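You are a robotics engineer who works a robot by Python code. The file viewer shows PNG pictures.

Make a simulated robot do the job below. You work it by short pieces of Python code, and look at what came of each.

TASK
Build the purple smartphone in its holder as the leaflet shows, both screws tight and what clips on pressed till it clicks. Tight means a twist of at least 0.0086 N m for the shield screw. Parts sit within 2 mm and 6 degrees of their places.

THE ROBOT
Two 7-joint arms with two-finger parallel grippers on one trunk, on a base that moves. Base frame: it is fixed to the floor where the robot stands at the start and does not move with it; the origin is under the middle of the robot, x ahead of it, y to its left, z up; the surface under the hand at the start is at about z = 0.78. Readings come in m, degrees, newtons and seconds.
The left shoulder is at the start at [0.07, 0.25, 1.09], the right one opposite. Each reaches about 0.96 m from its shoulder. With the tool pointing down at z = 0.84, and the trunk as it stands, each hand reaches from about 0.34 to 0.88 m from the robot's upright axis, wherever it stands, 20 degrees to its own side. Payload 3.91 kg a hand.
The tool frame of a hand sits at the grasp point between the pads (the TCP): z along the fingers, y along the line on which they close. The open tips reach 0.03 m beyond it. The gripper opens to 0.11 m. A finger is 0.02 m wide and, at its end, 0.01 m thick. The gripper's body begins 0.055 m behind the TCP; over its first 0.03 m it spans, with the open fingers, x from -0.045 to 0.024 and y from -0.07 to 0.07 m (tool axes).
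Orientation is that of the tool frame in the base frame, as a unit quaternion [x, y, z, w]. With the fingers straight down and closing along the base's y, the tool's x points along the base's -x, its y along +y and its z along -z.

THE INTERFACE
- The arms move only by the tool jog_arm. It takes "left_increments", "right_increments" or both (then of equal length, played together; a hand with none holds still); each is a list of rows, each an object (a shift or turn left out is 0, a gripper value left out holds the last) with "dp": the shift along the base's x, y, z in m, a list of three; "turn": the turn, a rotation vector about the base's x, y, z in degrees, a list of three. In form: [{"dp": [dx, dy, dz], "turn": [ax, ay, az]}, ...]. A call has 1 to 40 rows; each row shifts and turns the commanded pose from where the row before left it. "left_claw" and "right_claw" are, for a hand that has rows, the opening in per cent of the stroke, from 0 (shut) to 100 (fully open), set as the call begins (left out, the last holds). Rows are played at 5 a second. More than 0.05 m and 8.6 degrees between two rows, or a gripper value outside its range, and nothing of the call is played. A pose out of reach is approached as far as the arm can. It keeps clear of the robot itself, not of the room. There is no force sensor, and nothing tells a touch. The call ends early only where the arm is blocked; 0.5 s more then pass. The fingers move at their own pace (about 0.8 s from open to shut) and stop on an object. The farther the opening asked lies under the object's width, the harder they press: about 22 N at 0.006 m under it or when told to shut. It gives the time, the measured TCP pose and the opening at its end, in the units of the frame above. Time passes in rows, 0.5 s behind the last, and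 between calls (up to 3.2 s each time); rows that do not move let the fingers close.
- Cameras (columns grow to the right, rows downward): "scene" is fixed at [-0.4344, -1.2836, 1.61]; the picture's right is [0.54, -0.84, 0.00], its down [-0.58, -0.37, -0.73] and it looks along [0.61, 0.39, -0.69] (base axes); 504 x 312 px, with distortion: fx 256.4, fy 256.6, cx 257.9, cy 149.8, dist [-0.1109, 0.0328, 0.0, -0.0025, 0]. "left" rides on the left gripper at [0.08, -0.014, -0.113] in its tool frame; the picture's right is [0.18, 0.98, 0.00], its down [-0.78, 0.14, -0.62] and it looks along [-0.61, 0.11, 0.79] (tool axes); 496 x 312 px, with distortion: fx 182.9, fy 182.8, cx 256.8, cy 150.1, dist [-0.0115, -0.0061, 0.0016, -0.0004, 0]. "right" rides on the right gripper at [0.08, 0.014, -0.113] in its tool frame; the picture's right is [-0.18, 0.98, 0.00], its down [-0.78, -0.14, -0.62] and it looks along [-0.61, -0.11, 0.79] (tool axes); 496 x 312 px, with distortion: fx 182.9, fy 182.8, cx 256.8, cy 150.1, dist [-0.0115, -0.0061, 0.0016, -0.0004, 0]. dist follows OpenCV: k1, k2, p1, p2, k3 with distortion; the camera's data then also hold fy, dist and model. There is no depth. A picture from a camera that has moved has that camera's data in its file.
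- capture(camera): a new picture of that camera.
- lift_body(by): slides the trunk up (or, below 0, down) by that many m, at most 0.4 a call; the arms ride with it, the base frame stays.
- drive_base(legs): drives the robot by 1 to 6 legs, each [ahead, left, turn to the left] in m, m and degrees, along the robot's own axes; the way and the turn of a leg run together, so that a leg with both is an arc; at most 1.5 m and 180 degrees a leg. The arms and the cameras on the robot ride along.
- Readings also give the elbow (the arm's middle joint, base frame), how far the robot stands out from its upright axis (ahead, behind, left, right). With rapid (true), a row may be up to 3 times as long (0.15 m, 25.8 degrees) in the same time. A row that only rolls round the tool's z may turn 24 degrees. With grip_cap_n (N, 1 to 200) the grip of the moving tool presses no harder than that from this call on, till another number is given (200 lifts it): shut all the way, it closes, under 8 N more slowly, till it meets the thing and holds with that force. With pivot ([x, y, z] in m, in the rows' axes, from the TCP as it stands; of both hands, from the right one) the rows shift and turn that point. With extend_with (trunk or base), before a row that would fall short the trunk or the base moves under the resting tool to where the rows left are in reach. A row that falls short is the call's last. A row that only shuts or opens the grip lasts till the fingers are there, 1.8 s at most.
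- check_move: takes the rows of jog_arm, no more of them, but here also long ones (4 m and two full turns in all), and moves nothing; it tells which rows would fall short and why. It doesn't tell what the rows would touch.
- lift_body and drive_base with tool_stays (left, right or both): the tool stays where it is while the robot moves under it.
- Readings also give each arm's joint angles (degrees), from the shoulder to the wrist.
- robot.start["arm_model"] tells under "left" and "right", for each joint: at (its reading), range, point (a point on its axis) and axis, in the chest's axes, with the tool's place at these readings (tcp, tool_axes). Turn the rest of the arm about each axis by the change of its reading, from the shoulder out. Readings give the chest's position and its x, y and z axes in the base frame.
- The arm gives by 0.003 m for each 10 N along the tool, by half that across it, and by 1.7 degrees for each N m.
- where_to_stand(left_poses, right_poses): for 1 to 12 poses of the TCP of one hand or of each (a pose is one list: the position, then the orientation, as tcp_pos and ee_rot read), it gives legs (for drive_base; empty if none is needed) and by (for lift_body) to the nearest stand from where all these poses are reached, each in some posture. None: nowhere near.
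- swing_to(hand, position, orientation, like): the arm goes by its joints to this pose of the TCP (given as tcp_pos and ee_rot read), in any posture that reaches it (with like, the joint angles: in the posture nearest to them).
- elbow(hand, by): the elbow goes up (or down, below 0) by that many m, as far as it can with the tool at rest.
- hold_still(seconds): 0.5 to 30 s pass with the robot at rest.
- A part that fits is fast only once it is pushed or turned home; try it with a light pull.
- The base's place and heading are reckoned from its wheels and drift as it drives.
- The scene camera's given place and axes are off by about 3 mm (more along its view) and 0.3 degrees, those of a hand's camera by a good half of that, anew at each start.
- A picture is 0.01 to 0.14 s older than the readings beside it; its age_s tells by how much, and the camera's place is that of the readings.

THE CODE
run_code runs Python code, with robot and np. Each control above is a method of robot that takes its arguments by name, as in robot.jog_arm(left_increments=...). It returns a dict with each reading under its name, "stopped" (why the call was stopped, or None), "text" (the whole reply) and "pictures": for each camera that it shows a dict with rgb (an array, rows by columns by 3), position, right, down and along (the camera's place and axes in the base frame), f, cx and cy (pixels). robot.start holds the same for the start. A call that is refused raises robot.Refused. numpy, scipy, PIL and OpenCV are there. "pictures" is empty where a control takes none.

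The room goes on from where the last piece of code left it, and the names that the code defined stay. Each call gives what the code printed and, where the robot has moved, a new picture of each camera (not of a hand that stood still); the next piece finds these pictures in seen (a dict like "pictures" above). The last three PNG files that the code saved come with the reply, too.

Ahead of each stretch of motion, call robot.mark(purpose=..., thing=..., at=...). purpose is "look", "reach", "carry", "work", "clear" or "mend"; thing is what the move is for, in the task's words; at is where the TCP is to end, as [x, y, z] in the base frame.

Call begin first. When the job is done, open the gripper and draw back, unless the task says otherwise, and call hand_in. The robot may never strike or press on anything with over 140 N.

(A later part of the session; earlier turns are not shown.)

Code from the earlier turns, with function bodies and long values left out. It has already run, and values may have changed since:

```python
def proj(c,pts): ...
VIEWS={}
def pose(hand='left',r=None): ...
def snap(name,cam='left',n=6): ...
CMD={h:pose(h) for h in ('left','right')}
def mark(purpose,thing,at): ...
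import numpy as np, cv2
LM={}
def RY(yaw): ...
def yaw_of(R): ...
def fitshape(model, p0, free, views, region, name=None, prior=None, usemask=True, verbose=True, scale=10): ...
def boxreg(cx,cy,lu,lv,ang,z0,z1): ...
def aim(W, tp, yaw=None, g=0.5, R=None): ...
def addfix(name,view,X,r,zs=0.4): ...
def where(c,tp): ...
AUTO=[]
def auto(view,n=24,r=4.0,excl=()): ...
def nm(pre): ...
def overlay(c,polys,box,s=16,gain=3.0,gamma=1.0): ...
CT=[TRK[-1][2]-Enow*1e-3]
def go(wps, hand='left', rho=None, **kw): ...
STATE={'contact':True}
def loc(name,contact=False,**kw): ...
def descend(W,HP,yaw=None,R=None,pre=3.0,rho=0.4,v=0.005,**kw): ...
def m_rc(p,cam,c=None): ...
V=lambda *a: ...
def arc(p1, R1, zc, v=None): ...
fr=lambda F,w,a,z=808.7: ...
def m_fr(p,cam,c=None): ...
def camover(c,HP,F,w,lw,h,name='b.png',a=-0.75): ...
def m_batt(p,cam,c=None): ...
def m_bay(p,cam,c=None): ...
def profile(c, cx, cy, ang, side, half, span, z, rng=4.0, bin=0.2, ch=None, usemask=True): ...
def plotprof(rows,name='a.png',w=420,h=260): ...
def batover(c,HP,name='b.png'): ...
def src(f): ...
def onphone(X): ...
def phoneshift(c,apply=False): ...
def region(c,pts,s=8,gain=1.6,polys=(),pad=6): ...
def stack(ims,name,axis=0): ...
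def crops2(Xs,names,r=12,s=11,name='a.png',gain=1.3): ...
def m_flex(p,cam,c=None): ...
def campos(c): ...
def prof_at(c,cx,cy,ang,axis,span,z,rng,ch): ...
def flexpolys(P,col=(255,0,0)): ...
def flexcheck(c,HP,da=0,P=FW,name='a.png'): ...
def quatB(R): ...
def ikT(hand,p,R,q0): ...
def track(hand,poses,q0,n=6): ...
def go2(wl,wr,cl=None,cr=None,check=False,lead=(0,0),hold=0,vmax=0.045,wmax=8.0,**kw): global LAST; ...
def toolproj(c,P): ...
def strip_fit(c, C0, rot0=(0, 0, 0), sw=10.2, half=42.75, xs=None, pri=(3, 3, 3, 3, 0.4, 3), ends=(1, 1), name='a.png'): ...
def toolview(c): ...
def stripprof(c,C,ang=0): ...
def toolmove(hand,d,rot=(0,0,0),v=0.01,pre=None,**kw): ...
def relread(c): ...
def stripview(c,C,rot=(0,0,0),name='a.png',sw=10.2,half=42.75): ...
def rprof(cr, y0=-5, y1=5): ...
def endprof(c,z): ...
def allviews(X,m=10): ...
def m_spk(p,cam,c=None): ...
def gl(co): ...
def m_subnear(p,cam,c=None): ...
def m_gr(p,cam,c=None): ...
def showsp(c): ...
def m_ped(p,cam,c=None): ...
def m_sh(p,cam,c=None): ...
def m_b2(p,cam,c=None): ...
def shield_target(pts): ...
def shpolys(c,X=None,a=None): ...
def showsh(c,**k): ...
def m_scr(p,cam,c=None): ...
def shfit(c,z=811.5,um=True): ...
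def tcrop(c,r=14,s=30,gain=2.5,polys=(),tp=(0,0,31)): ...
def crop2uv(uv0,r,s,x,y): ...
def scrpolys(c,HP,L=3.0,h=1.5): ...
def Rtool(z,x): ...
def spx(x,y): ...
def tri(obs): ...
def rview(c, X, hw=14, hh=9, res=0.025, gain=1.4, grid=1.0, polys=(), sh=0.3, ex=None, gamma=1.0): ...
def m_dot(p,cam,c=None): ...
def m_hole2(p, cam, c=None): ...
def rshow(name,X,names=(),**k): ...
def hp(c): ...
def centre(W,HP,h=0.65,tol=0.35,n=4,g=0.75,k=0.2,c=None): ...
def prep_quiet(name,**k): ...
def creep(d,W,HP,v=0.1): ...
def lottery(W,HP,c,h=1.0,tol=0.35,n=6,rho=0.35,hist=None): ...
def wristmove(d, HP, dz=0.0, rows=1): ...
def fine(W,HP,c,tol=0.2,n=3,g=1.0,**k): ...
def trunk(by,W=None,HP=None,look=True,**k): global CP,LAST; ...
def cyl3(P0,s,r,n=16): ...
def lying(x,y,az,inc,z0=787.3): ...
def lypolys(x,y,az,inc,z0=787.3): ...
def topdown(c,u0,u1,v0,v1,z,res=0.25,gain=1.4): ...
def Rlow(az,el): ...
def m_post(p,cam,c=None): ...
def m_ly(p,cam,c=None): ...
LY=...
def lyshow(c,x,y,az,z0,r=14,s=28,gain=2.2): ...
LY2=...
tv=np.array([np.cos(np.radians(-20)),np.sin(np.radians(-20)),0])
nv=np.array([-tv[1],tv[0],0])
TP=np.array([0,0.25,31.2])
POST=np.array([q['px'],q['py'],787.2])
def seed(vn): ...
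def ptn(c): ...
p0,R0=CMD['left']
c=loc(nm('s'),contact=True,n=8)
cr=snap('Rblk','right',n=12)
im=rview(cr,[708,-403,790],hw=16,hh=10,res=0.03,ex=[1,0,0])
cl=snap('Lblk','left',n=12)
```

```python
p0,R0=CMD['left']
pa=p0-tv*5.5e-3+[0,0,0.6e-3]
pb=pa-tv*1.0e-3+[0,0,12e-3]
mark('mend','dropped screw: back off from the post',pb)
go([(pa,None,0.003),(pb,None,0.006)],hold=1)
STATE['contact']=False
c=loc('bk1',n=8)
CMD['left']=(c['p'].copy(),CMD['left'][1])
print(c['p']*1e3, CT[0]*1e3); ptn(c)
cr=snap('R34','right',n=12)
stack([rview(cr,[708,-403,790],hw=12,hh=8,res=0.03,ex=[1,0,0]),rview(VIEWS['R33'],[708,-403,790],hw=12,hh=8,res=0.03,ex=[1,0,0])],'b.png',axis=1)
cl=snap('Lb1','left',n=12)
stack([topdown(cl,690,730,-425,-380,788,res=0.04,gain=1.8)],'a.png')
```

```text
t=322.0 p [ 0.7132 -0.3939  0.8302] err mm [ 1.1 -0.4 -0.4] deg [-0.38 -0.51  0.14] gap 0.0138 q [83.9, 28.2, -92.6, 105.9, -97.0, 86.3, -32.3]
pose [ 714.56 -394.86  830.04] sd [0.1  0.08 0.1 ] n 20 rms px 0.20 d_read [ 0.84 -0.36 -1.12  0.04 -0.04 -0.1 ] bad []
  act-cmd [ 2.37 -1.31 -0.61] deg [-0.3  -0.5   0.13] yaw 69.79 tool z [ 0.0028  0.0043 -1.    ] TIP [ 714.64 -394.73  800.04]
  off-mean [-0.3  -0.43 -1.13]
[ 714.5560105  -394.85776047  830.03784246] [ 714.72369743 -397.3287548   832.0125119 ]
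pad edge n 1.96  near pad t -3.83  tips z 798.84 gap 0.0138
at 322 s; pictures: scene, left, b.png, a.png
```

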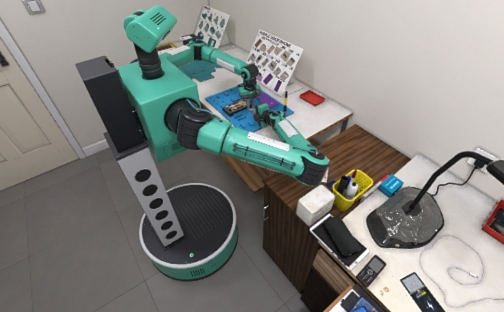

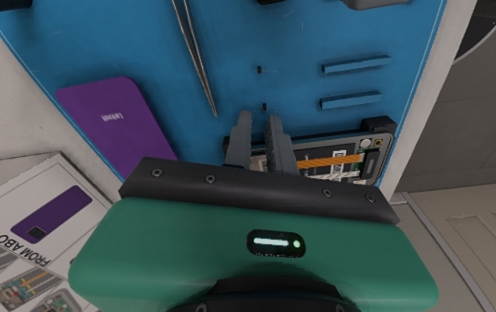

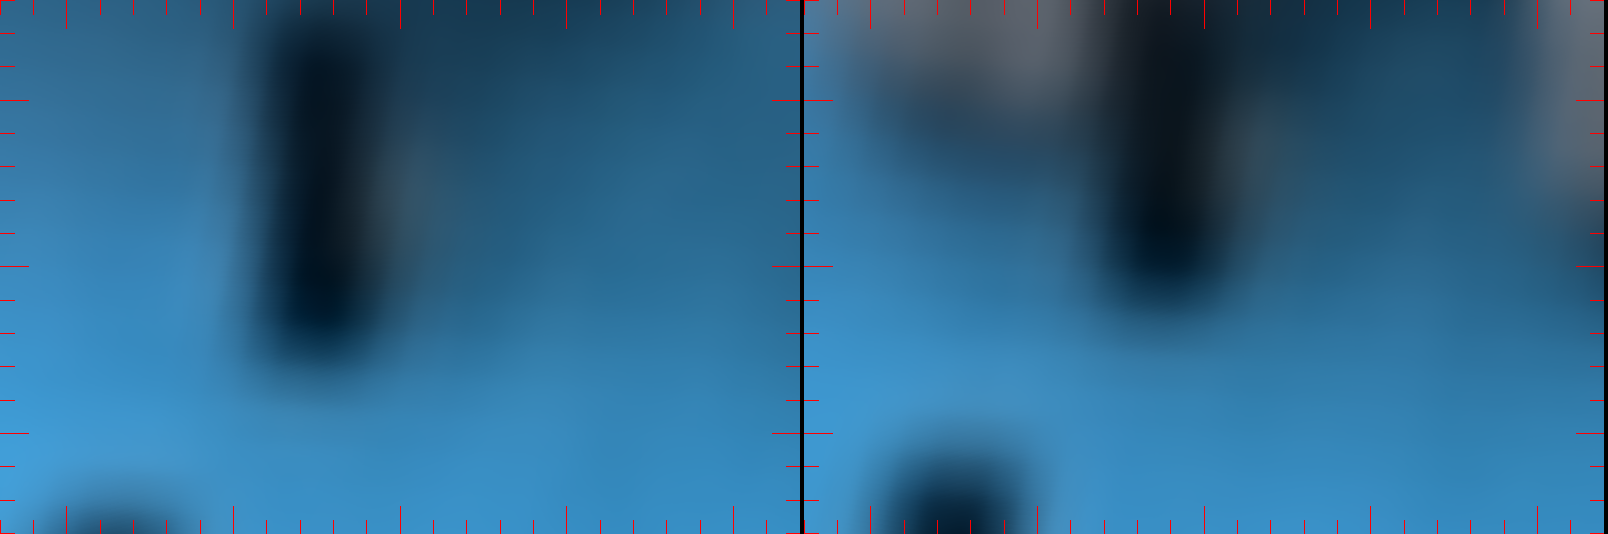

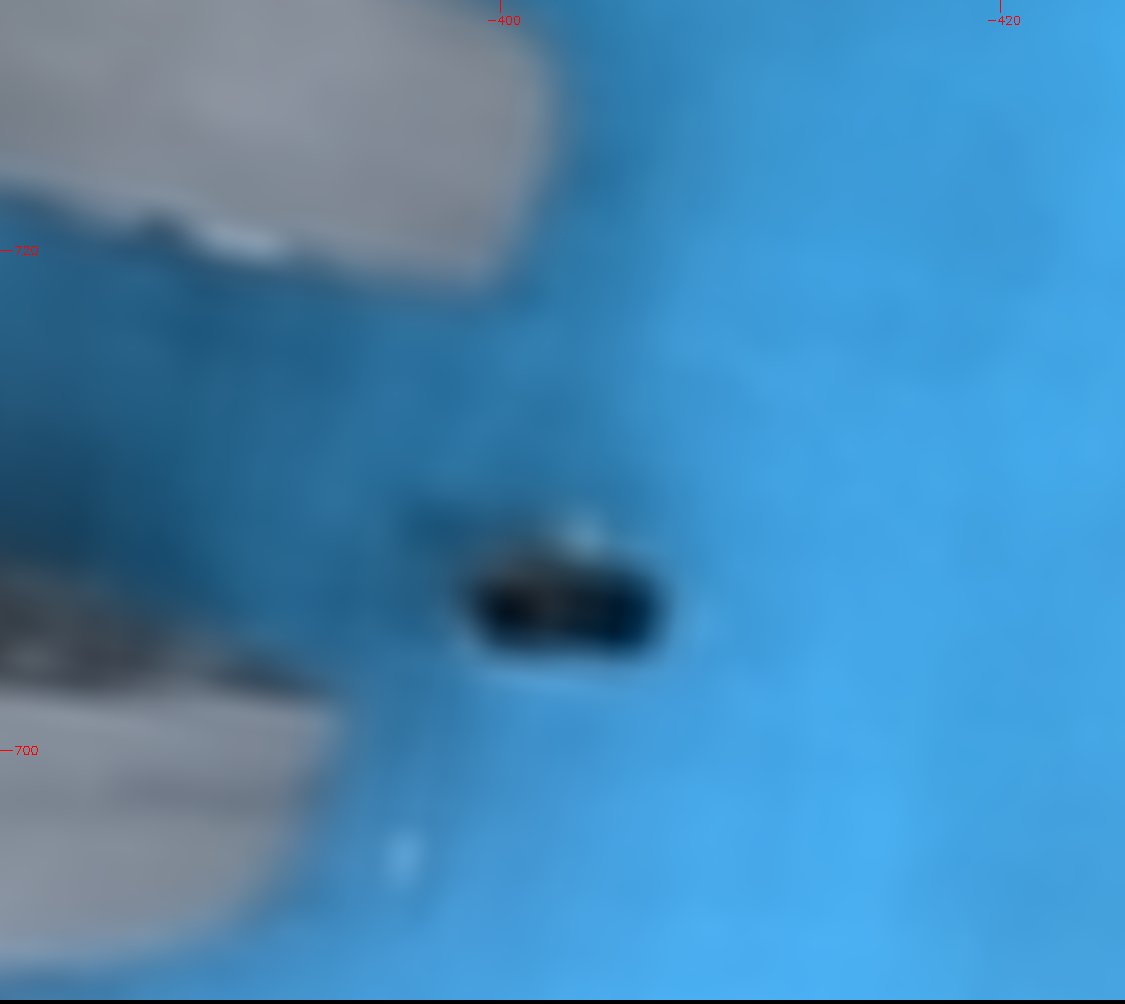

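```python
ne=np.array([np.cos(np.radians(60)),np.sin(np.radians(60)),0]); te=np.array([np.cos(np.radians(150)),np.sin(np.radians(150)),0])
print(RY(-30)[:,0], RY(-30)[:,1])
W=POST+ne*(2.6-4.5)+te*(-4.5-10.3); W[2]=799.5
p1,R1=aim(W,TP,yaw=-30)
p0,R0=CMD['left']
pm=(p0+p1)/2+[0,0,0.005]
mark('mend','dropped screw: nudge it away from the post',p1)
go([(pm,RY(20)),(p1,R1)],claw=8.2,hold=1,vmax=0.02)
c=loc('nd1',n=10); print(where(c,TP), c['gap'])
stack([topdown(c,692,724,-420,-388,788.5,res=0.04,gain=1.8)],'a.png')
```

```text
[-0.8660254  0.5        0.       ] [0.5       0.8660254 0.       ]
t=325.2 p [ 0.7179 -0.4133  0.8314] err mm [-1.2  1.1  0.7] deg [0.03 0.34 0.35] gap 0.0101 q [86.4, 25.5, -95.0, 103.7, -94.6, 84.4, -131.2]
pose [ 718.04 -413.05  830.94] sd [0.16 0.21 0.97] n 4 rms px 0.52 d_read [ 0.2   0.59 -0.86  0.   -0.01  0.04] bad [('scrD', [0.6, 0.9]), ('Afped2', [0.9, -0.4])]
  act-cmd [-1.03  1.32  0.24] deg [0.05 0.35 0.42] yaw -29.58 tool z [-0.0061  0.0008 -1.    ] TIP [ 717.85 -413.03  800.94]
  off-mean [-1.34  1.02 -0.89]
[ 717.9698232  -412.80927046  799.74173208] 0.0101
at 325 s; pictures: scene, left, a.png
```

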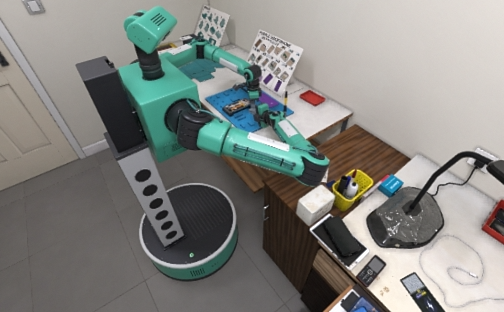

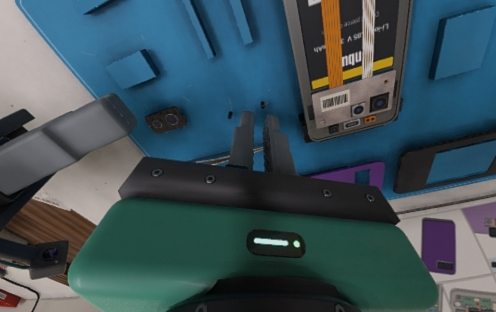

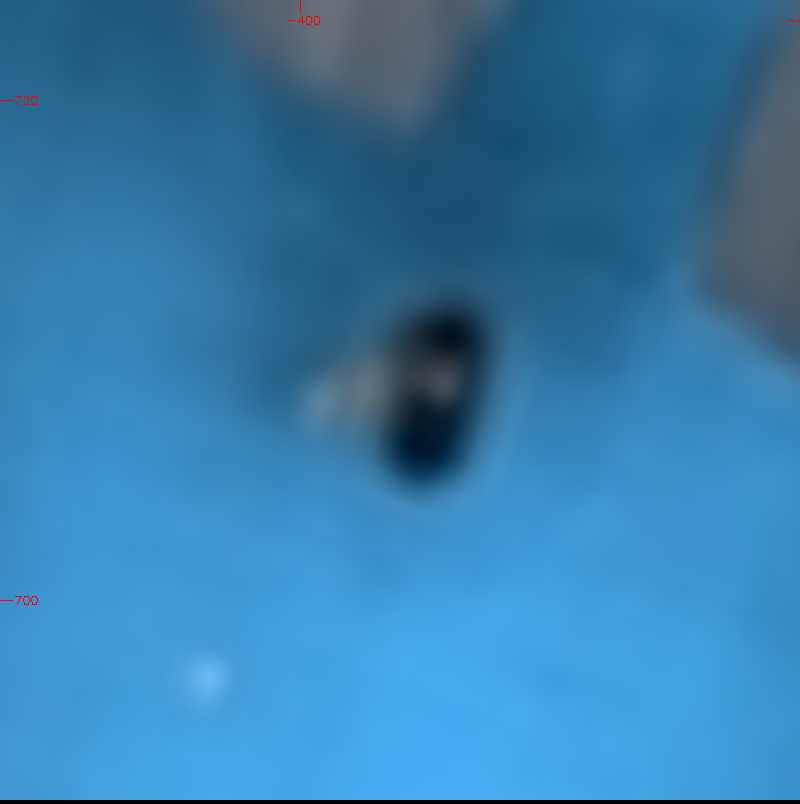

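```python
c=snap('nd1b','left',n=24); 
for k in ('position','right','down','along'): c[k]=VIEWS['nd1'][k]
for k in VIEWS['nd1']:
    if k not in c: c[k]=VIEWS['nd1'][k]
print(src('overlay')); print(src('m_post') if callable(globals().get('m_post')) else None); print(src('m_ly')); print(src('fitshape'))
def postpolys(x,y,r=1.8): return [(cyl3(np.array([x,y,787.0]),np.array([0,0,1.]),r),(0,255,0)),(cyl3(np.array([x,y,795.9]),np.array([0,0,1.]),r),(0,255,0))]
uv=proj(c,np.array([708,-403,790])*1e-3).round().astype(int); r=12; box=(uv[0]-r,uv[1]-r,uv[0]+r,uv[1]+r)
stack([overlay(c,lypolys(708.65,-402.4,100,20,787.0)+postpolys(707.2,-405.1),box,s=32,gain=2.0,gamma=0.9),overlay(c,[],box,s=32,gain=2.0,gamma=0.9)],'a.png',axis=1)
```

```text
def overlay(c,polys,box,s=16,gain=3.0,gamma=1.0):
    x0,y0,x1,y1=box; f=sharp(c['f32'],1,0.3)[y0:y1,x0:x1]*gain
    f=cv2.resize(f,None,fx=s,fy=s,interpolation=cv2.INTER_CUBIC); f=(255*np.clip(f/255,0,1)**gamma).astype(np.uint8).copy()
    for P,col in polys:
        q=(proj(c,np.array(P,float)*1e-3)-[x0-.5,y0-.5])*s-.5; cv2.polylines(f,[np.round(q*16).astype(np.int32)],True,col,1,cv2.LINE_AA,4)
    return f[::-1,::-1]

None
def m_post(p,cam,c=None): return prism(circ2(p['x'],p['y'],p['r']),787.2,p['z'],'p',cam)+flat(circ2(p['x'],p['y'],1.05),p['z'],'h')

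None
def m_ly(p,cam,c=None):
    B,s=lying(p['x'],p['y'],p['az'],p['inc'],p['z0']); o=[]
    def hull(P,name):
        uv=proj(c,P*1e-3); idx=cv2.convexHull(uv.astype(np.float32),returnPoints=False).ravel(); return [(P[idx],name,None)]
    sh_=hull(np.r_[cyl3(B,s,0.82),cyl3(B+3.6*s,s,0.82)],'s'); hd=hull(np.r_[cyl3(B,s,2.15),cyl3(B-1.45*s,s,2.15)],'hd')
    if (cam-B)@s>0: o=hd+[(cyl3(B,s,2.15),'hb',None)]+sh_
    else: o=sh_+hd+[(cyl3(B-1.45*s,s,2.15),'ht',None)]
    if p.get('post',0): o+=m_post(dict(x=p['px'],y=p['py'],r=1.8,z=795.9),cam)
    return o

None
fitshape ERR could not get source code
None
at 325 s; pictures: a.png
```

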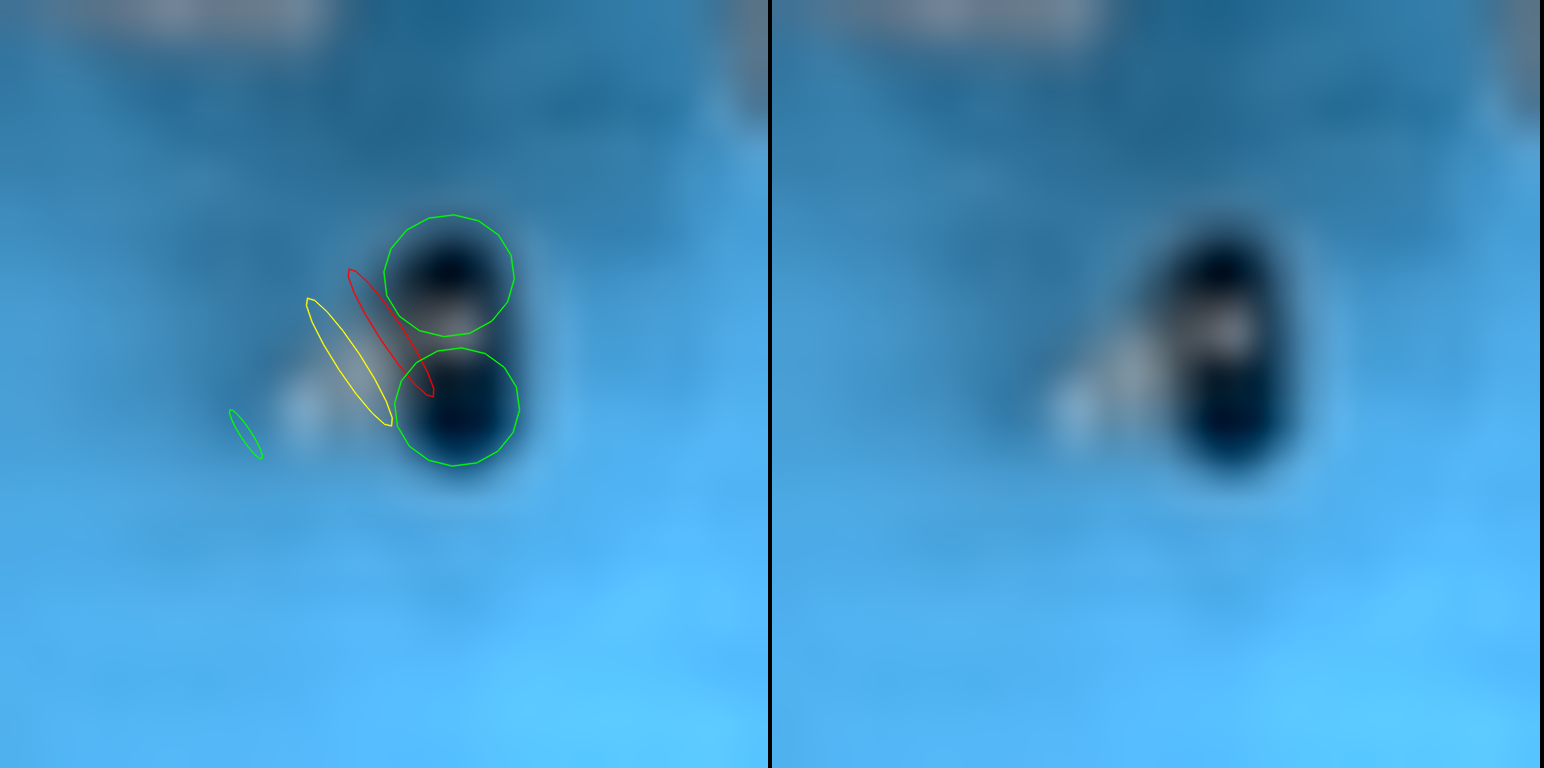

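```python
import inspect
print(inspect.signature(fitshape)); print(fitshape.__doc__); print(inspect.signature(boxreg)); print(LY, LY2)
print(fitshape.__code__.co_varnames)
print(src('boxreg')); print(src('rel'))
```

```text
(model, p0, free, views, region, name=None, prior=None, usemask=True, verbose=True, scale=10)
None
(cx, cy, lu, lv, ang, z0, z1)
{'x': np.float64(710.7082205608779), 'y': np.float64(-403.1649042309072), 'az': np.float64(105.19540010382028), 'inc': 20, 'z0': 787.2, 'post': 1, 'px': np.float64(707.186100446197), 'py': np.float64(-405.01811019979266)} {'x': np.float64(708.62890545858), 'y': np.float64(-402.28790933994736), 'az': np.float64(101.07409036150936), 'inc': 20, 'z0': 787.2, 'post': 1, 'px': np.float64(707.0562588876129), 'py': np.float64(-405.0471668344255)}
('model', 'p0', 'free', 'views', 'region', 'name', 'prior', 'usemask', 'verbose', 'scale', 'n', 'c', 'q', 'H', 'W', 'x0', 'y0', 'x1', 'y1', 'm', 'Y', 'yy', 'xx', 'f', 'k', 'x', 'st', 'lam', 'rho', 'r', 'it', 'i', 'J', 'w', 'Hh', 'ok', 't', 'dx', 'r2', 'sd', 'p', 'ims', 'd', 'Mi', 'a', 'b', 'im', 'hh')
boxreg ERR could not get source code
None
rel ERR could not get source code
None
at 325 s; pictures: none, as the robot has not moved
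```

```python
LY3=fitshape(m_ly,dict(LY2),['x','y','az','px','py'],['nd1b'],boxreg(708,-403,9,13,0,787,796),name='a.png',scale=24)
print(LY3)
```

```text
x=708.64(0.17) y=-402.34(0.20) az=99.85(1.60) px=707.04(0.06) py=-405.08(0.05) rms 2.4
{'x': np.float64(708.6425458460631), 'y': np.float64(-402.3433415869942), 'az': np.float64(99.85237168328126), 'inc': 20, 'z0': 787.2, 'post': 1, 'px': np.float64(707.0391274288204), 'py': np.float64(-405.0785119964105)}
at 325 s; pictures: a.png
```

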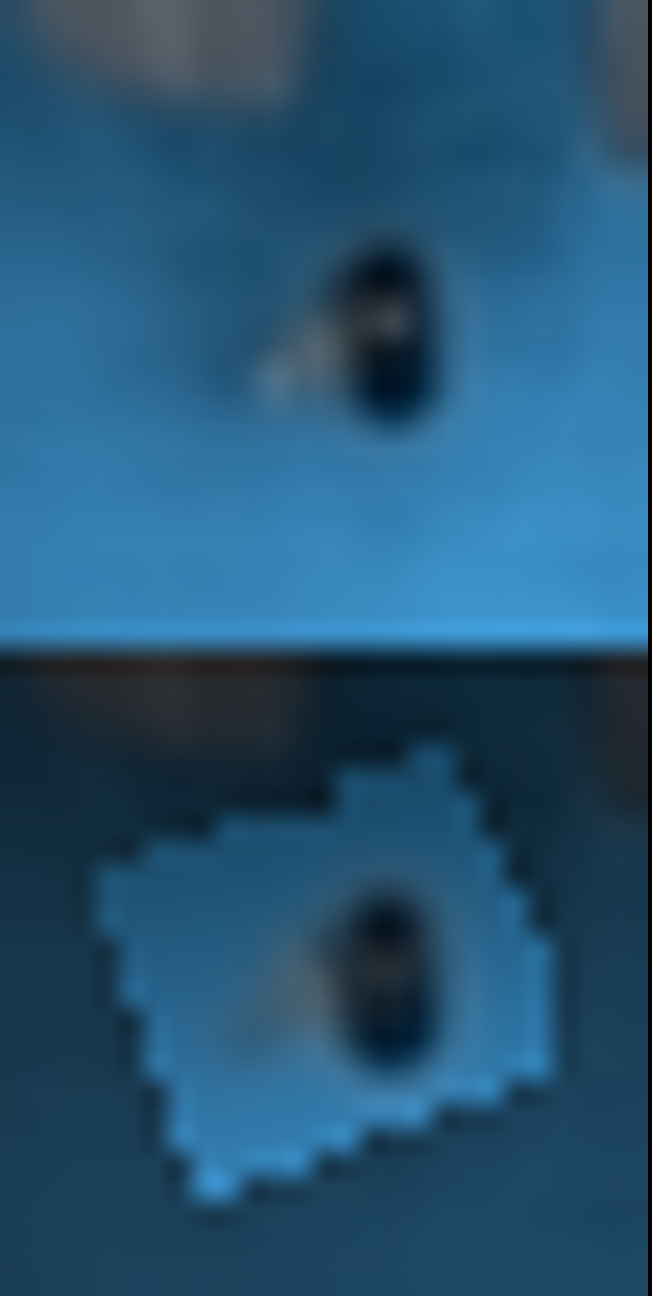

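```python
c=VIEWS['nd1b']
ims=[]
for P in ([707.2,-404,791],[706.4,-437.2,791]):
    uv=proj(c,np.array(P)*1e-3).round().astype(int); r=9; box=(uv[0]-r,uv[1]-r,uv[0]+r,uv[1]+r)
    ims.append(overlay(c,[],box,s=32,gain=2.0,gamma=0.9))
    x0,y0,x1,y1=box
    ims.append(cv2.resize(np.clip(c['f32'][y0:y1,x0:x1]*2,0,255).astype(np.uint8),None,fx=32,fy=32,interpolation=cv2.INTER_NEAREST)[::-1,::-1])
stack([np.concatenate(ims[:2],1),np.concatenate(ims[2:],1)],'b.png')
for x,y,az in [(708.2,-403.6,100),(708,-404.3,95),(708.6,-403.2,110),(708.3,-403.0,80)]:
    q=fitshape(m_ly,dict(LY3,x=x,y=y,az=az),['x','y','az','px','py'],['nd1b'],boxreg(708,-403,9,13,0,787,796))
```

```text
x=708.80(0.30) y=-403.75(0.23) az=102.23(1.87) px=707.03(0.06) py=-405.09(0.04) rms 2.4
x=708.72(0.20) y=-403.97(0.21) az=97.76(2.05) px=707.03(0.06) py=-405.10(0.04) rms 2.4
x=708.60(0.25) y=-403.20(0.30) az=110.00(10.14) px=707.04(0.06) py=-405.08(0.04) rms 2.4
x=708.29(0.17) y=-402.74(0.21) az=80.78(2.14) px=707.03(0.06) py=-405.10(0.05) rms 2.5
at 325 s; pictures: b.png
```

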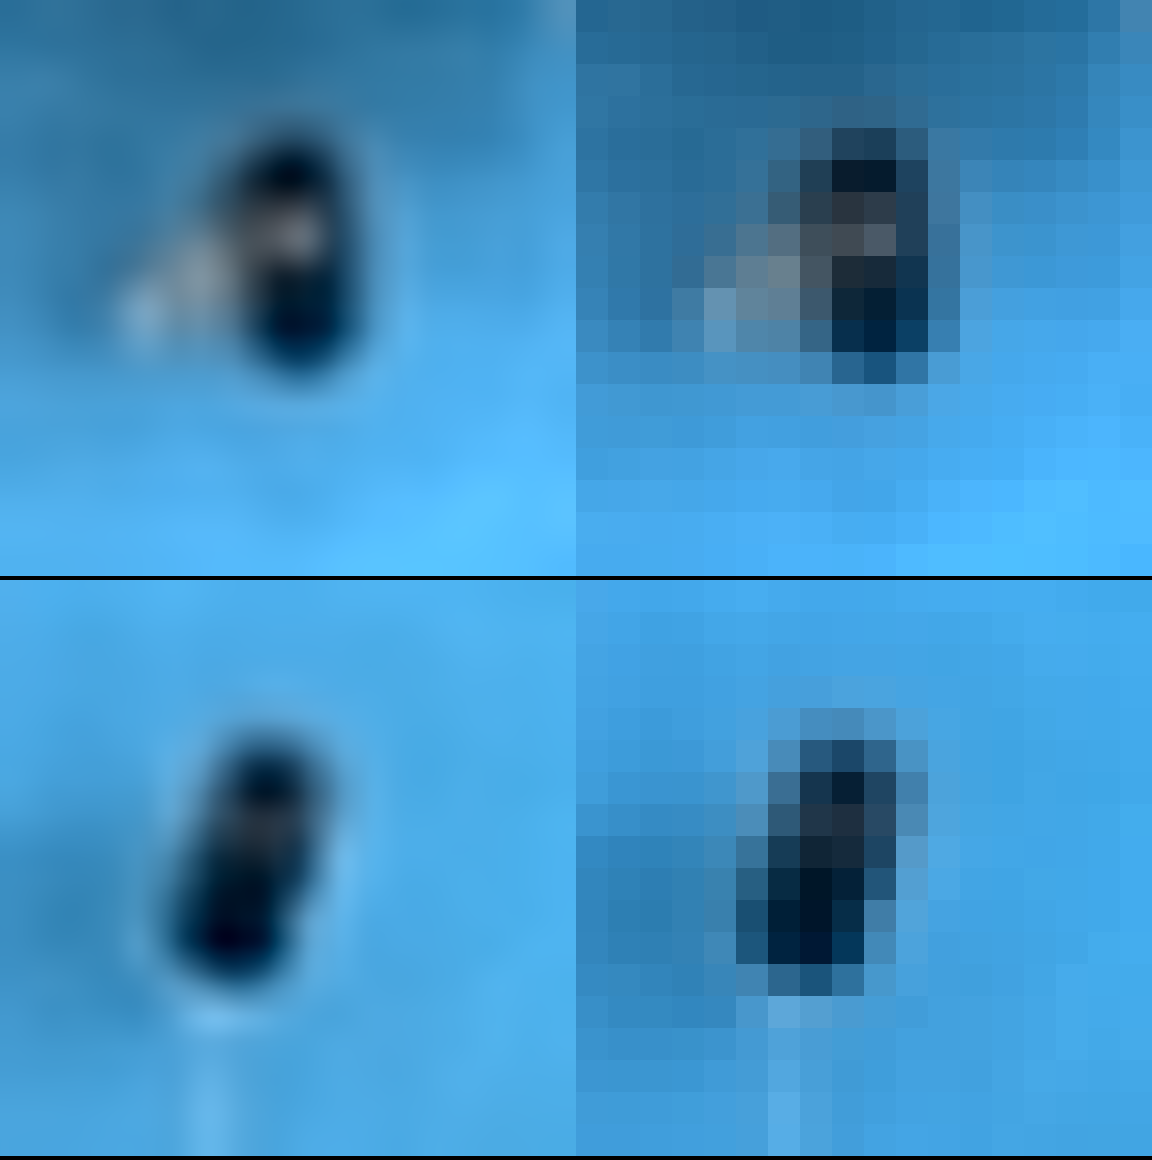

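```python
ks=list(VIEWS.keys())[-60:]
for k in ks:
    c=VIEWS[k]
    if c.get('cam')=='left' and 'p' in c:
        try: print(k, 'tip',where(c,TP).round(2),'yaw %.1f'%yaw_of(c['R']) if 'R' in c else '', 'gap',c['gap'], 'z', c['R'][:,2].round(3))
        except Exception as e: print(k,e)
    else: print(k,c.get('cam'))
```

```text
d_95 tip [ 705.3  -438.49  794.85] yaw -0.8 gap 0.0099 z [-0.002 -0.002 -1.   ]
s_96 tip [ 706.18 -437.48  794.86] yaw -0.7 gap 0.0099 z [-0.001 -0.002 -1.   ]
sd2 tip [ 706.47 -437.12  794.97] yaw -1.1 gap 0.0039 z [-0.003  0.001 -1.   ]
sd3 tip [ 706.12 -437.62  819.29] yaw -1.2 gap 0.0043 z [ 0.002 -0.002 -1.   ]
S9 scene
R21 right
R22 right
se1 tip [ 728.18 -357.87  835.16] yaw 90.2 gap 0.0043 z [-0.004 -0.001 -1.   ]
R23 right
d_97 tip [ 729.34 -359.32  816.72] yaw 90.2 gap 0.0043 z [-0.002 -0.    -1.   ]
R24 right
s_98 tip [ 729.17 -360.24  814.85] yaw 90.2 gap 0.0043 z [-0.003 -0.001 -1.   ]
R25 right
s_99 tip [ 729.1  -358.53  814.23] yaw 90.2 gap 0.0043 z [-0.003 -0.001 -1.   ]
s_100 tip [ 728.05 -359.58  814.17] yaw 90.2 gap 0.0043 z [-0.002 -0.001 -1.   ]
s_101 tip [ 728.27 -360.65  814.24] yaw 90.2 gap 0.0043 z [-0.003 -0.001 -1.   ]
s_102 tip [ 728.46 -360.41  814.38] yaw 90.2 gap 0.0043 z [-0.003 -0.001 -1.   ]
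s_103 tip [ 728.49 -360.37  814.44] yaw 90.2 gap 0.0043 z [-0.003 -0.    -1.   ]
s_104 tip [ 729.41 -358.46  814.74] yaw 90.2 gap 0.0043 z [-0.002 -0.001 -1.   ]
s_105 tip [ 728.61 -359.12  815.  ] yaw 90.2 gap 0.0043 z [-0.003 -0.    -1.   ]
s_106 tip [ 728.53 -359.2   815.05] yaw 90.2 gap 0.0043 z [-0.003 -0.    -1.   ]
s_107 tip [ 728.55 -359.21  815.05] yaw 90.2 gap 0.0043 z [-0.003 -0.    -1.   ]
s_108 tip [ 729.35 -359.35  815.05] yaw 90.2 gap 0.0043 z [-0.003 -0.003 -1.   ]
s_109 tip [ 728.93 -359.81  815.22] yaw 90.2 gap 0.0043 z [-0.003 -0.001 -1.   ]
s_110 tip [ 728.66 -360.01  815.34] yaw 90.2 gap 0.0043 z [-0.003 -0.001 -1.   ]
s_111 tip [ 728.34 -359.11  814.5 ] yaw 90.2 gap 0.0043 z [-0.003 -0.001 -1.   ]
s_112 tip [ 728.68 -359.91  815.61] yaw 90.2 gap 0.0043 z [-0.003 -0.001 -1.   ]
t_113 tip [ 728.87 -359.49  814.44] yaw 90.2 gap 0.0043 z [-0.003 -0.001 -1.   ]
R26 right
s_114 tip [ 728.79 -360.37  812.48] yaw 90.2 gap 0.0043 z [-0.005 -0.001 -1.   ]
R27 right
s_115 tip [ 728.82 -360.18  811.76] yaw 90.2 gap 0.0043 z [-0.003 -0.001 -1.   ]
R28 right
se2 tip [ 728.42 -360.55  811.85] yaw 90.2 gap 0.0103 z [-0.005 -0.001 -1.   ]
se3 tip [ 728.93 -359.38  836.51] yaw 90.2 gap 0.0103 z [-0.003 -0.001 -1.   ]
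R29 right
rc_1 tip [ 708.28 -391.67  802.33] yaw 104.7 gap 0.0063 z [-0.     0.003 -1.   ]
d_116 tip [ 707.63 -390.33  790.31] yaw 104.8 gap 0.0063 z [-0.001  0.003 -1.   ]
s_117 tip [ 707.91 -391.69  787.47] yaw 104.8 gap 0.0062 z [ 0.002  0.003 -1.   ]
R30 right
s_118 tip [ 707.88 -391.69  787.5 ] yaw 104.8 gap 0.0061 z [ 0.002  0.003 -1.   ]
rc_2 tip [ 708.6  -390.82  787.68] yaw 105.4 gap 0.0003 z [-0.001  0.007 -1.   ]
R31 right
rc_3 tip [ 707.31 -390.3   800.84] yaw 105.3 gap 0.0003 z [ 0.001  0.003 -1.   ]
R32 right
rc_4 tip [ 678.45 -331.13  815.82] yaw 105.1 gap 0.0111 z [ 0.008 -0.001 -1.   ]
rc_5 tip [ 714.35 -394.27  801.31] yaw 69.8 gap 0.014 z [-0.009  0.003 -1.   ]
d_119 tip [ 713.74 -393.04  789.73] yaw 69.8 gap 0.014 z [ 0.001  0.004 -1.   ]
s_120 tip [ 714.58 -393.43  788.85] yaw 69.8 gap 0.014 z [ 0.001  0.004 -1.   ]
rc_6 tip [ 714.58 -393.43  788.85] yaw 69.8 gap 0.014 z [ 0.001  0.005 -1.   ]
R33 right
s_121 tip [ 717.13 -394.82  786.74] yaw 69.8 gap 0.0146 z [-0.002  0.008 -1.   ]
s_122 tip [ 717.87 -395.39  786.85] yaw 69.7 gap 0.016 z [-0.006  0.009 -1.   ]
Rblk right
Lblk left
bk1 tip [ 714.41 -394.64  798.84] yaw 69.8 gap 0.0138 z [ 0.003  0.004 -1.   ]
R34 right
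Lb1 left
nd1 tip [ 717.97 -412.81  799.74] yaw -29.6 gap 0.0101 z [-0.006  0.001 -1.   ]
nd1b tip [ 717.97 -412.81  799.74] yaw -29.6 gap 0.0101 z [-0.006  0.001 -1.   ]
at 325 s; pictures: none, as the robot has not moved
```

```python
auto('nd1',excl=('batt','flex','spk','shped','shield'))
addfix('Apost2','nd1',[706.3,-437.2,792],3.5,zs=1.0); LM['Apost2']['sig']=0.1; AUTO.append('Apost2'); VIEWS['nd1']['obs'].pop('Apost2',None)
POST=np.array([707.05,-405.08,787.2])
ne=np.array([np.cos(np.radians(25)),np.sin(np.radians(25)),0]); te=np.array([np.cos(np.radians(115)),np.sin(np.radians(115)),0])
def ptn2(c):
    e=where(c,TP)-POST; print('pad n %.2f  toe edge t %.2f  tips z %.2f'%(e@ne+c['gap']*500,e@te+10.3,e[2]+787.2),'gap',c['gap'],'yaw %.1f'%yaw_of(c['R']))
W=POST+ne*(2.8-5.0)+te*(-3.6-10.3); W[2]=798.5
p1,R1=aim(W,TP,yaw=-65)
W2=W.copy(); W2[2]=792.5
p2,_=aim(W2,TP,yaw=-65)
mark('mend','dropped screw: nudge it away from the post',p2)
go([(p1,R1),(p2,R1,0.005)],hold=0,vmax=0.02,rho=0.4)
c=loc('nd2',n=16); ptn2(c)
LY4=fitshape(m_ly,dict(LY3,x=708.7,y=-403.4),['x','y','az','px','py'],['nd2'],boxreg(708,-402.5,8,11,0,787,796),name='c.png',scale=24)
uv=proj(c,np.array([708,-403,790])*1e-3).round().astype(int); r=12; box=(uv[0]-r,uv[1]-r,uv[0]+r,uv[1]+r)
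stack([overlay(c,lypolys(LY4['x'],LY4['y'],LY4['az'],20,787.0)+postpolys(LY4['px'],LY4['py']),box,s=32,gain=2.0,gamma=0.9),overlay(c,[],box,s=32,gain=2.0,gamma=0.9)],'a.png',axis=1)
cr=rshow('R35',[709,-407,790])
```

```text
auto {'phone': 10, 'fped': 2, 'mid': 2, 'cover': 3, 'deco': 4}
t=326.9 p [ 0.71   -0.4174  0.8251] err mm [-0.7  1.3  1.4] deg [-0.15 -0.06 -0.06] gap 0.0101 q [86.7, 25.0, -96.8, 104.7, -95.3, 82.5, -165.1]
pose [ 710.47 -418.37  822.61] sd [0.13 0.09 0.22] n 14 rms px 0.37 d_read [ 0.17  0.3  -1.54 -0.08  0.07 -0.07] bad [('Aphone5', [-0.7, -0.1])]
  act-cmd [-0.23  0.34 -1.09] deg [-0.27 -0.02 -0.14] yaw -65.14 tool z [ 0.0004 -0.0047 -1.    ] TIP [ 710.48 -418.51  792.61]
  off-mean [-0.75  0.75 -1.43]
pad n 2.73  toe edge t -3.33  tips z 791.41 gap 0.0101 yaw -65.1
x=708.14(0.17) y=-403.76(0.21) az=102.19(1.71) px=706.90(0.04) py=-404.91(0.05) rms 1.8
at 327 s; pictures: scene, left, c.png, a.png, b.png
```

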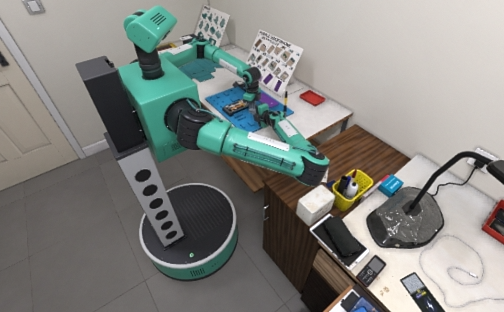

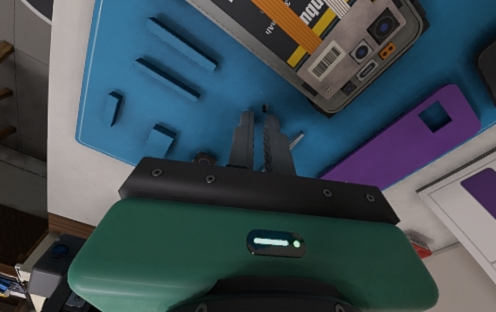

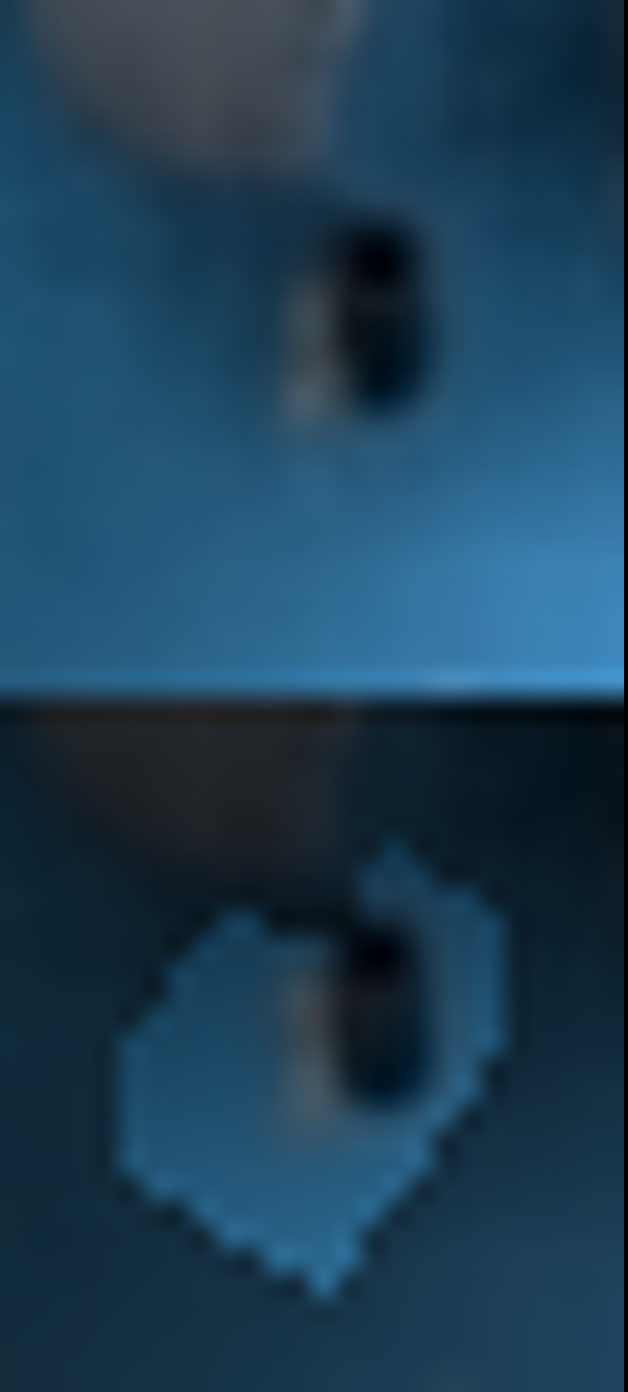

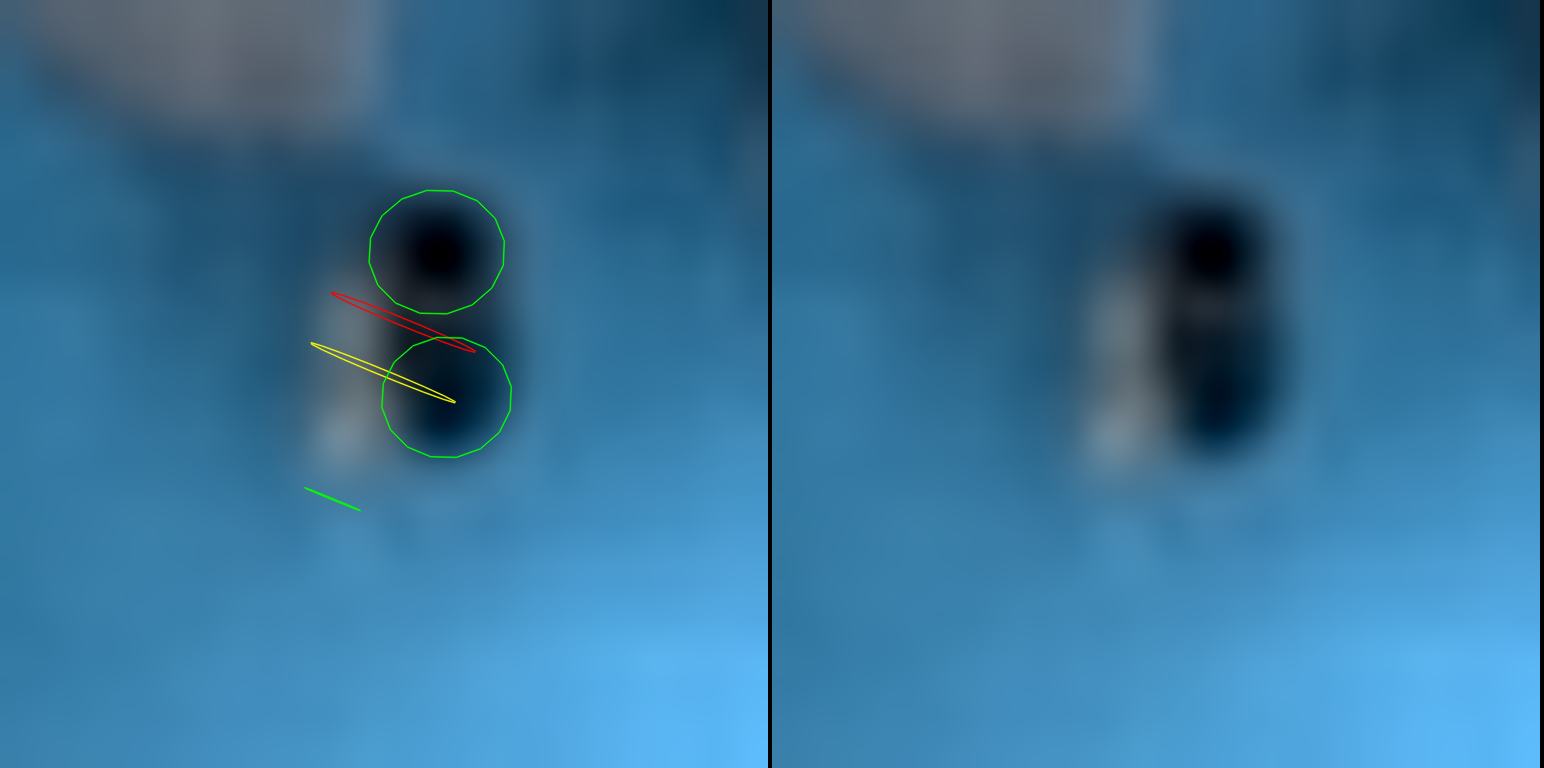

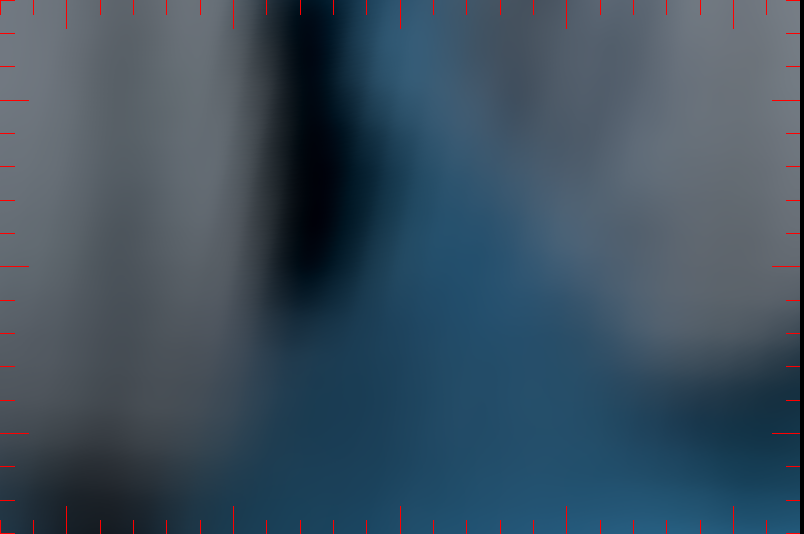

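```python
POST=np.array([706.92,-404.95,787.2])
W=POST+ne*(2.35-5.05)+te*(-3.0-10.3); W[2]=787.9
c=descend(W,TP,rho=0.3); ptn2(c)
def lyview(c,q=None,name='a.png',P=(708,-403,790),r=12):
    uv=proj(c,np.array(P)*1e-3).round().astype(int); box=(uv[0]-r,uv[1]-r,uv[0]+r,uv[1]+r)
    g=c['gap']*500; pad=[([where(c,[xx,0.25+sg*g,zz]) for xx,zz in ((10.3,31.2),(-10.3,31.2),(-10.3,22),(10.3,22))],(0,255,255)) for sg in (1,-1)]
    pol=pad+postpolys(*POST[:2])+(lypolys(q['x'],q['y'],q['az'],20,787.0) if q else [])
    s=int(768/2/r)
    stack([overlay(c,pol,box,s=s,gain=2.4,gamma=0.9),overlay(c,[],box,s=s,gain=2.4,gamma=0.9)],name,axis=1)
lyview(c,LY4)
```

```text
pose [ 708.27 -417.42  818.91] sd [0.12 0.08 0.21] n 14 rms px 0.36 d_read [ 0.22  0.84 -1.67 -0.03  0.02 -0.06] bad [('Aphone10', [-0.4, 1.2])]
  act-cmd [-1.59  0.75 -0.19] deg [-0.11  0.01 -0.01] yaw -65.15 tool z [ 0.     -0.0043 -1.    ] TIP [ 708.27 -417.55  788.91]
  off-mean [-1.79  0.98 -0.58]
   -> point [ 708.49 -417.45  787.71] err [-1.6   0.7  -0.19] in tool [ 1.3  -1.16  0.19] gap 0.0101
pad n 1.19  toe edge t -1.69  tips z 787.71 gap 0.0101 yaw -65.1
at 328 s; pictures: scene, left, a.png
```

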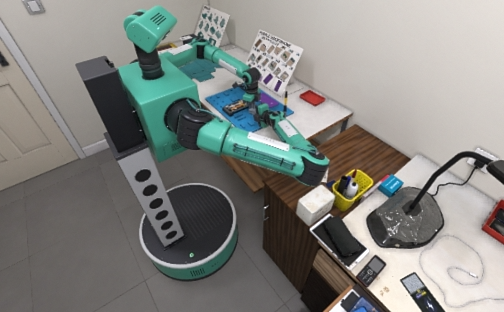

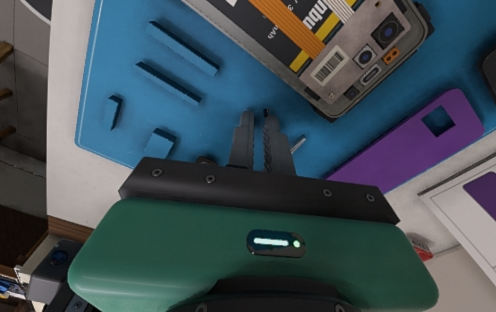

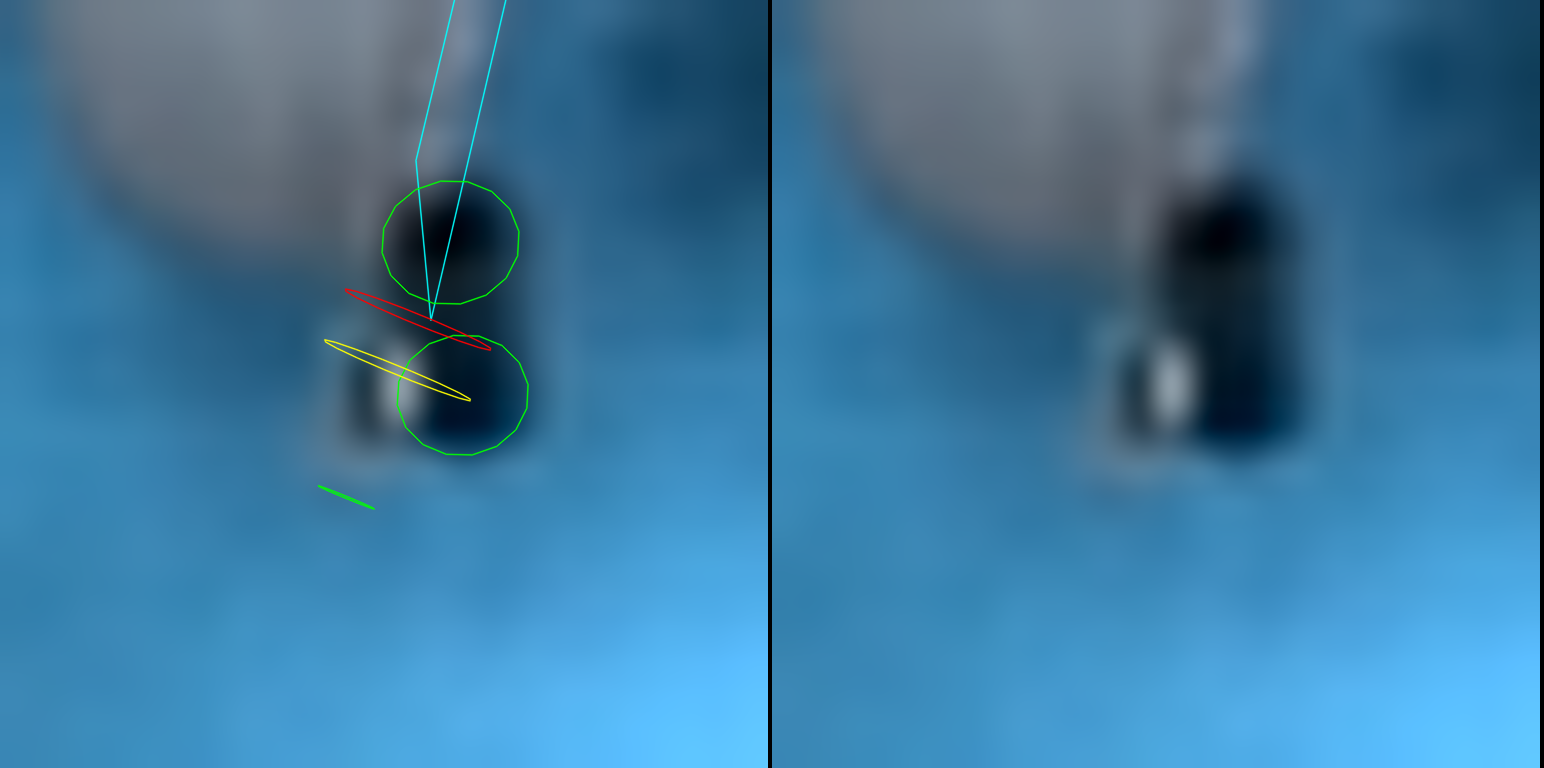

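```python
p0,R0=CMD['left']
pa=p0+(ne*0.9+te*0.2)*1e-3; pb=pa+(ne*0.5+te*2.6)*1e-3
go([(pa,None,0.002),(pb,None,0.002)],quiet=True)
c=loc('nd3',n=16,contact=True); ptn2(c); lyview(c,LY4)
```

```text
pose [ 709.35 -415.95  817.99] sd [0.12 0.08 0.2 ] n 14 rms px 0.36 d_read [ 0.93  0.3  -1.89 -0.03  0.   -0.09] bad [('Aphone10', [-0.3, 1.1])]
  act-cmd [ 0.99 -1.66 -0.92] deg [-0.07 -0.03 -0.02] yaw -65.17 tool z [ 0.0005 -0.0055 -1.    ] TIP [ 709.36 -416.11  787.99]
  off-mean [-0.68 -0.78 -1.45]
pad n 2.74  toe edge t -0.85  tips z 786.79 gap 0.01 yaw -65.2
at 329 s; pictures: scene, a.png
```

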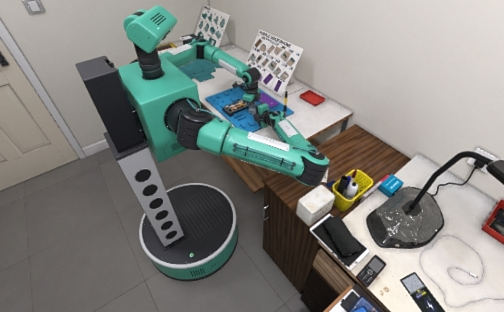

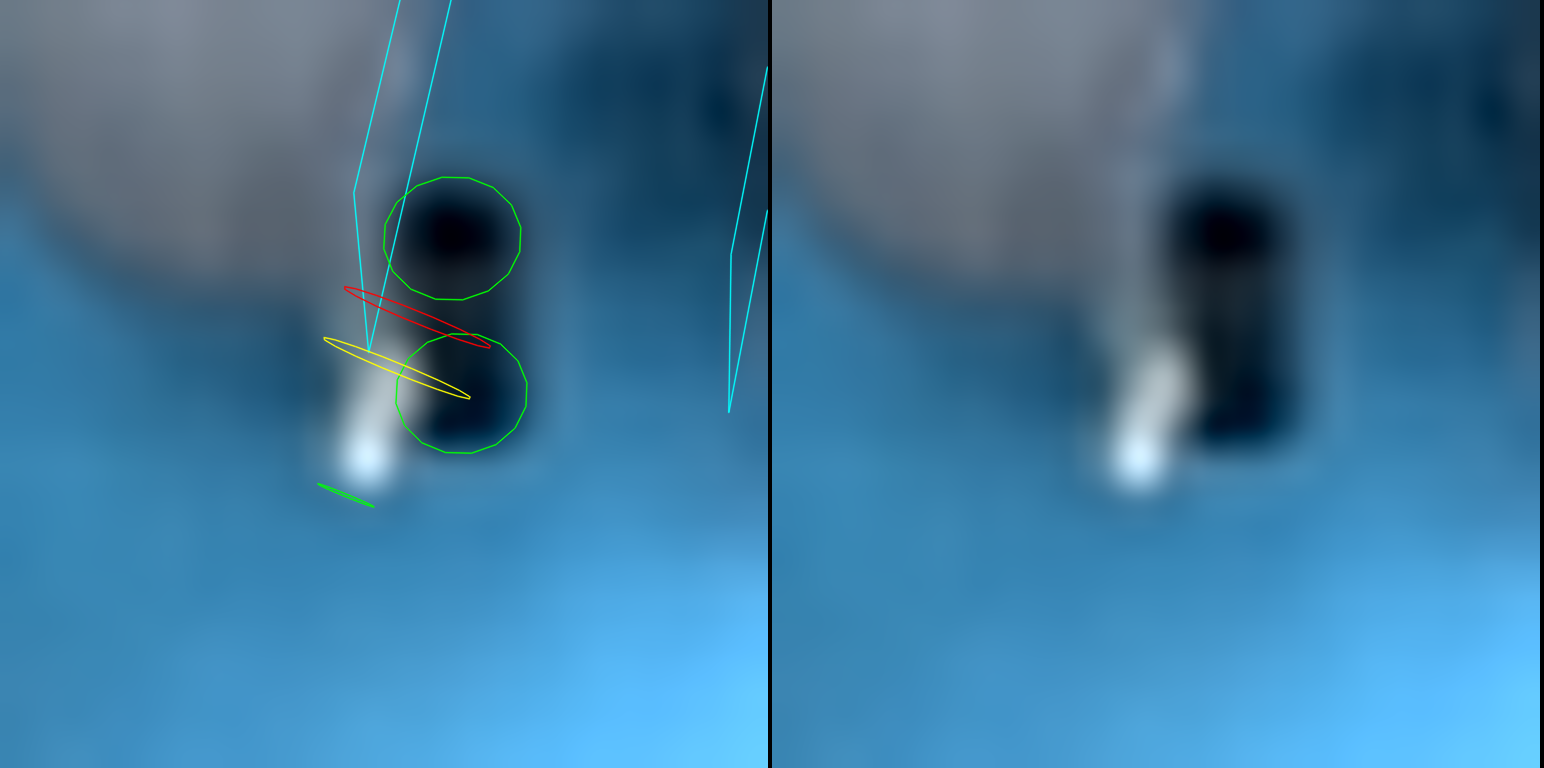

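```python
p0,R0=CMD['left']
pb=p0+(-ne*0.1+te*2.5+[0,0,0.7])*1e-3
go([(pb,None,0.002)],quiet=True)
c=loc('nd4',n=16,contact=True); ptn2(c); lyview(c,LY4)
```

```text
pose [ 709.18 -415.7   818.44] sd [0.12 0.09 0.21] n 14 rms px 0.41 d_read [ 0.87  0.45 -1.9  -0.06  0.05 -0.09] bad [('Aphone6', [0.7, -0.5]), ('Aphone10', [-0.6, 1.2])]
  act-cmd [ 0.98 -1.98 -0.24] deg [-0.01 -0.03 -0.14] yaw -65.32 tool z [ 0.001  -0.0057 -1.    ] TIP [ 709.21 -415.88  788.45]
  off-mean [ 0.29 -2.76 -1.69]
pad n 2.75  toe edge t -0.58  tips z 787.24 gap 0.0101 yaw -65.3
at 329 s; pictures: scene, a.png
```

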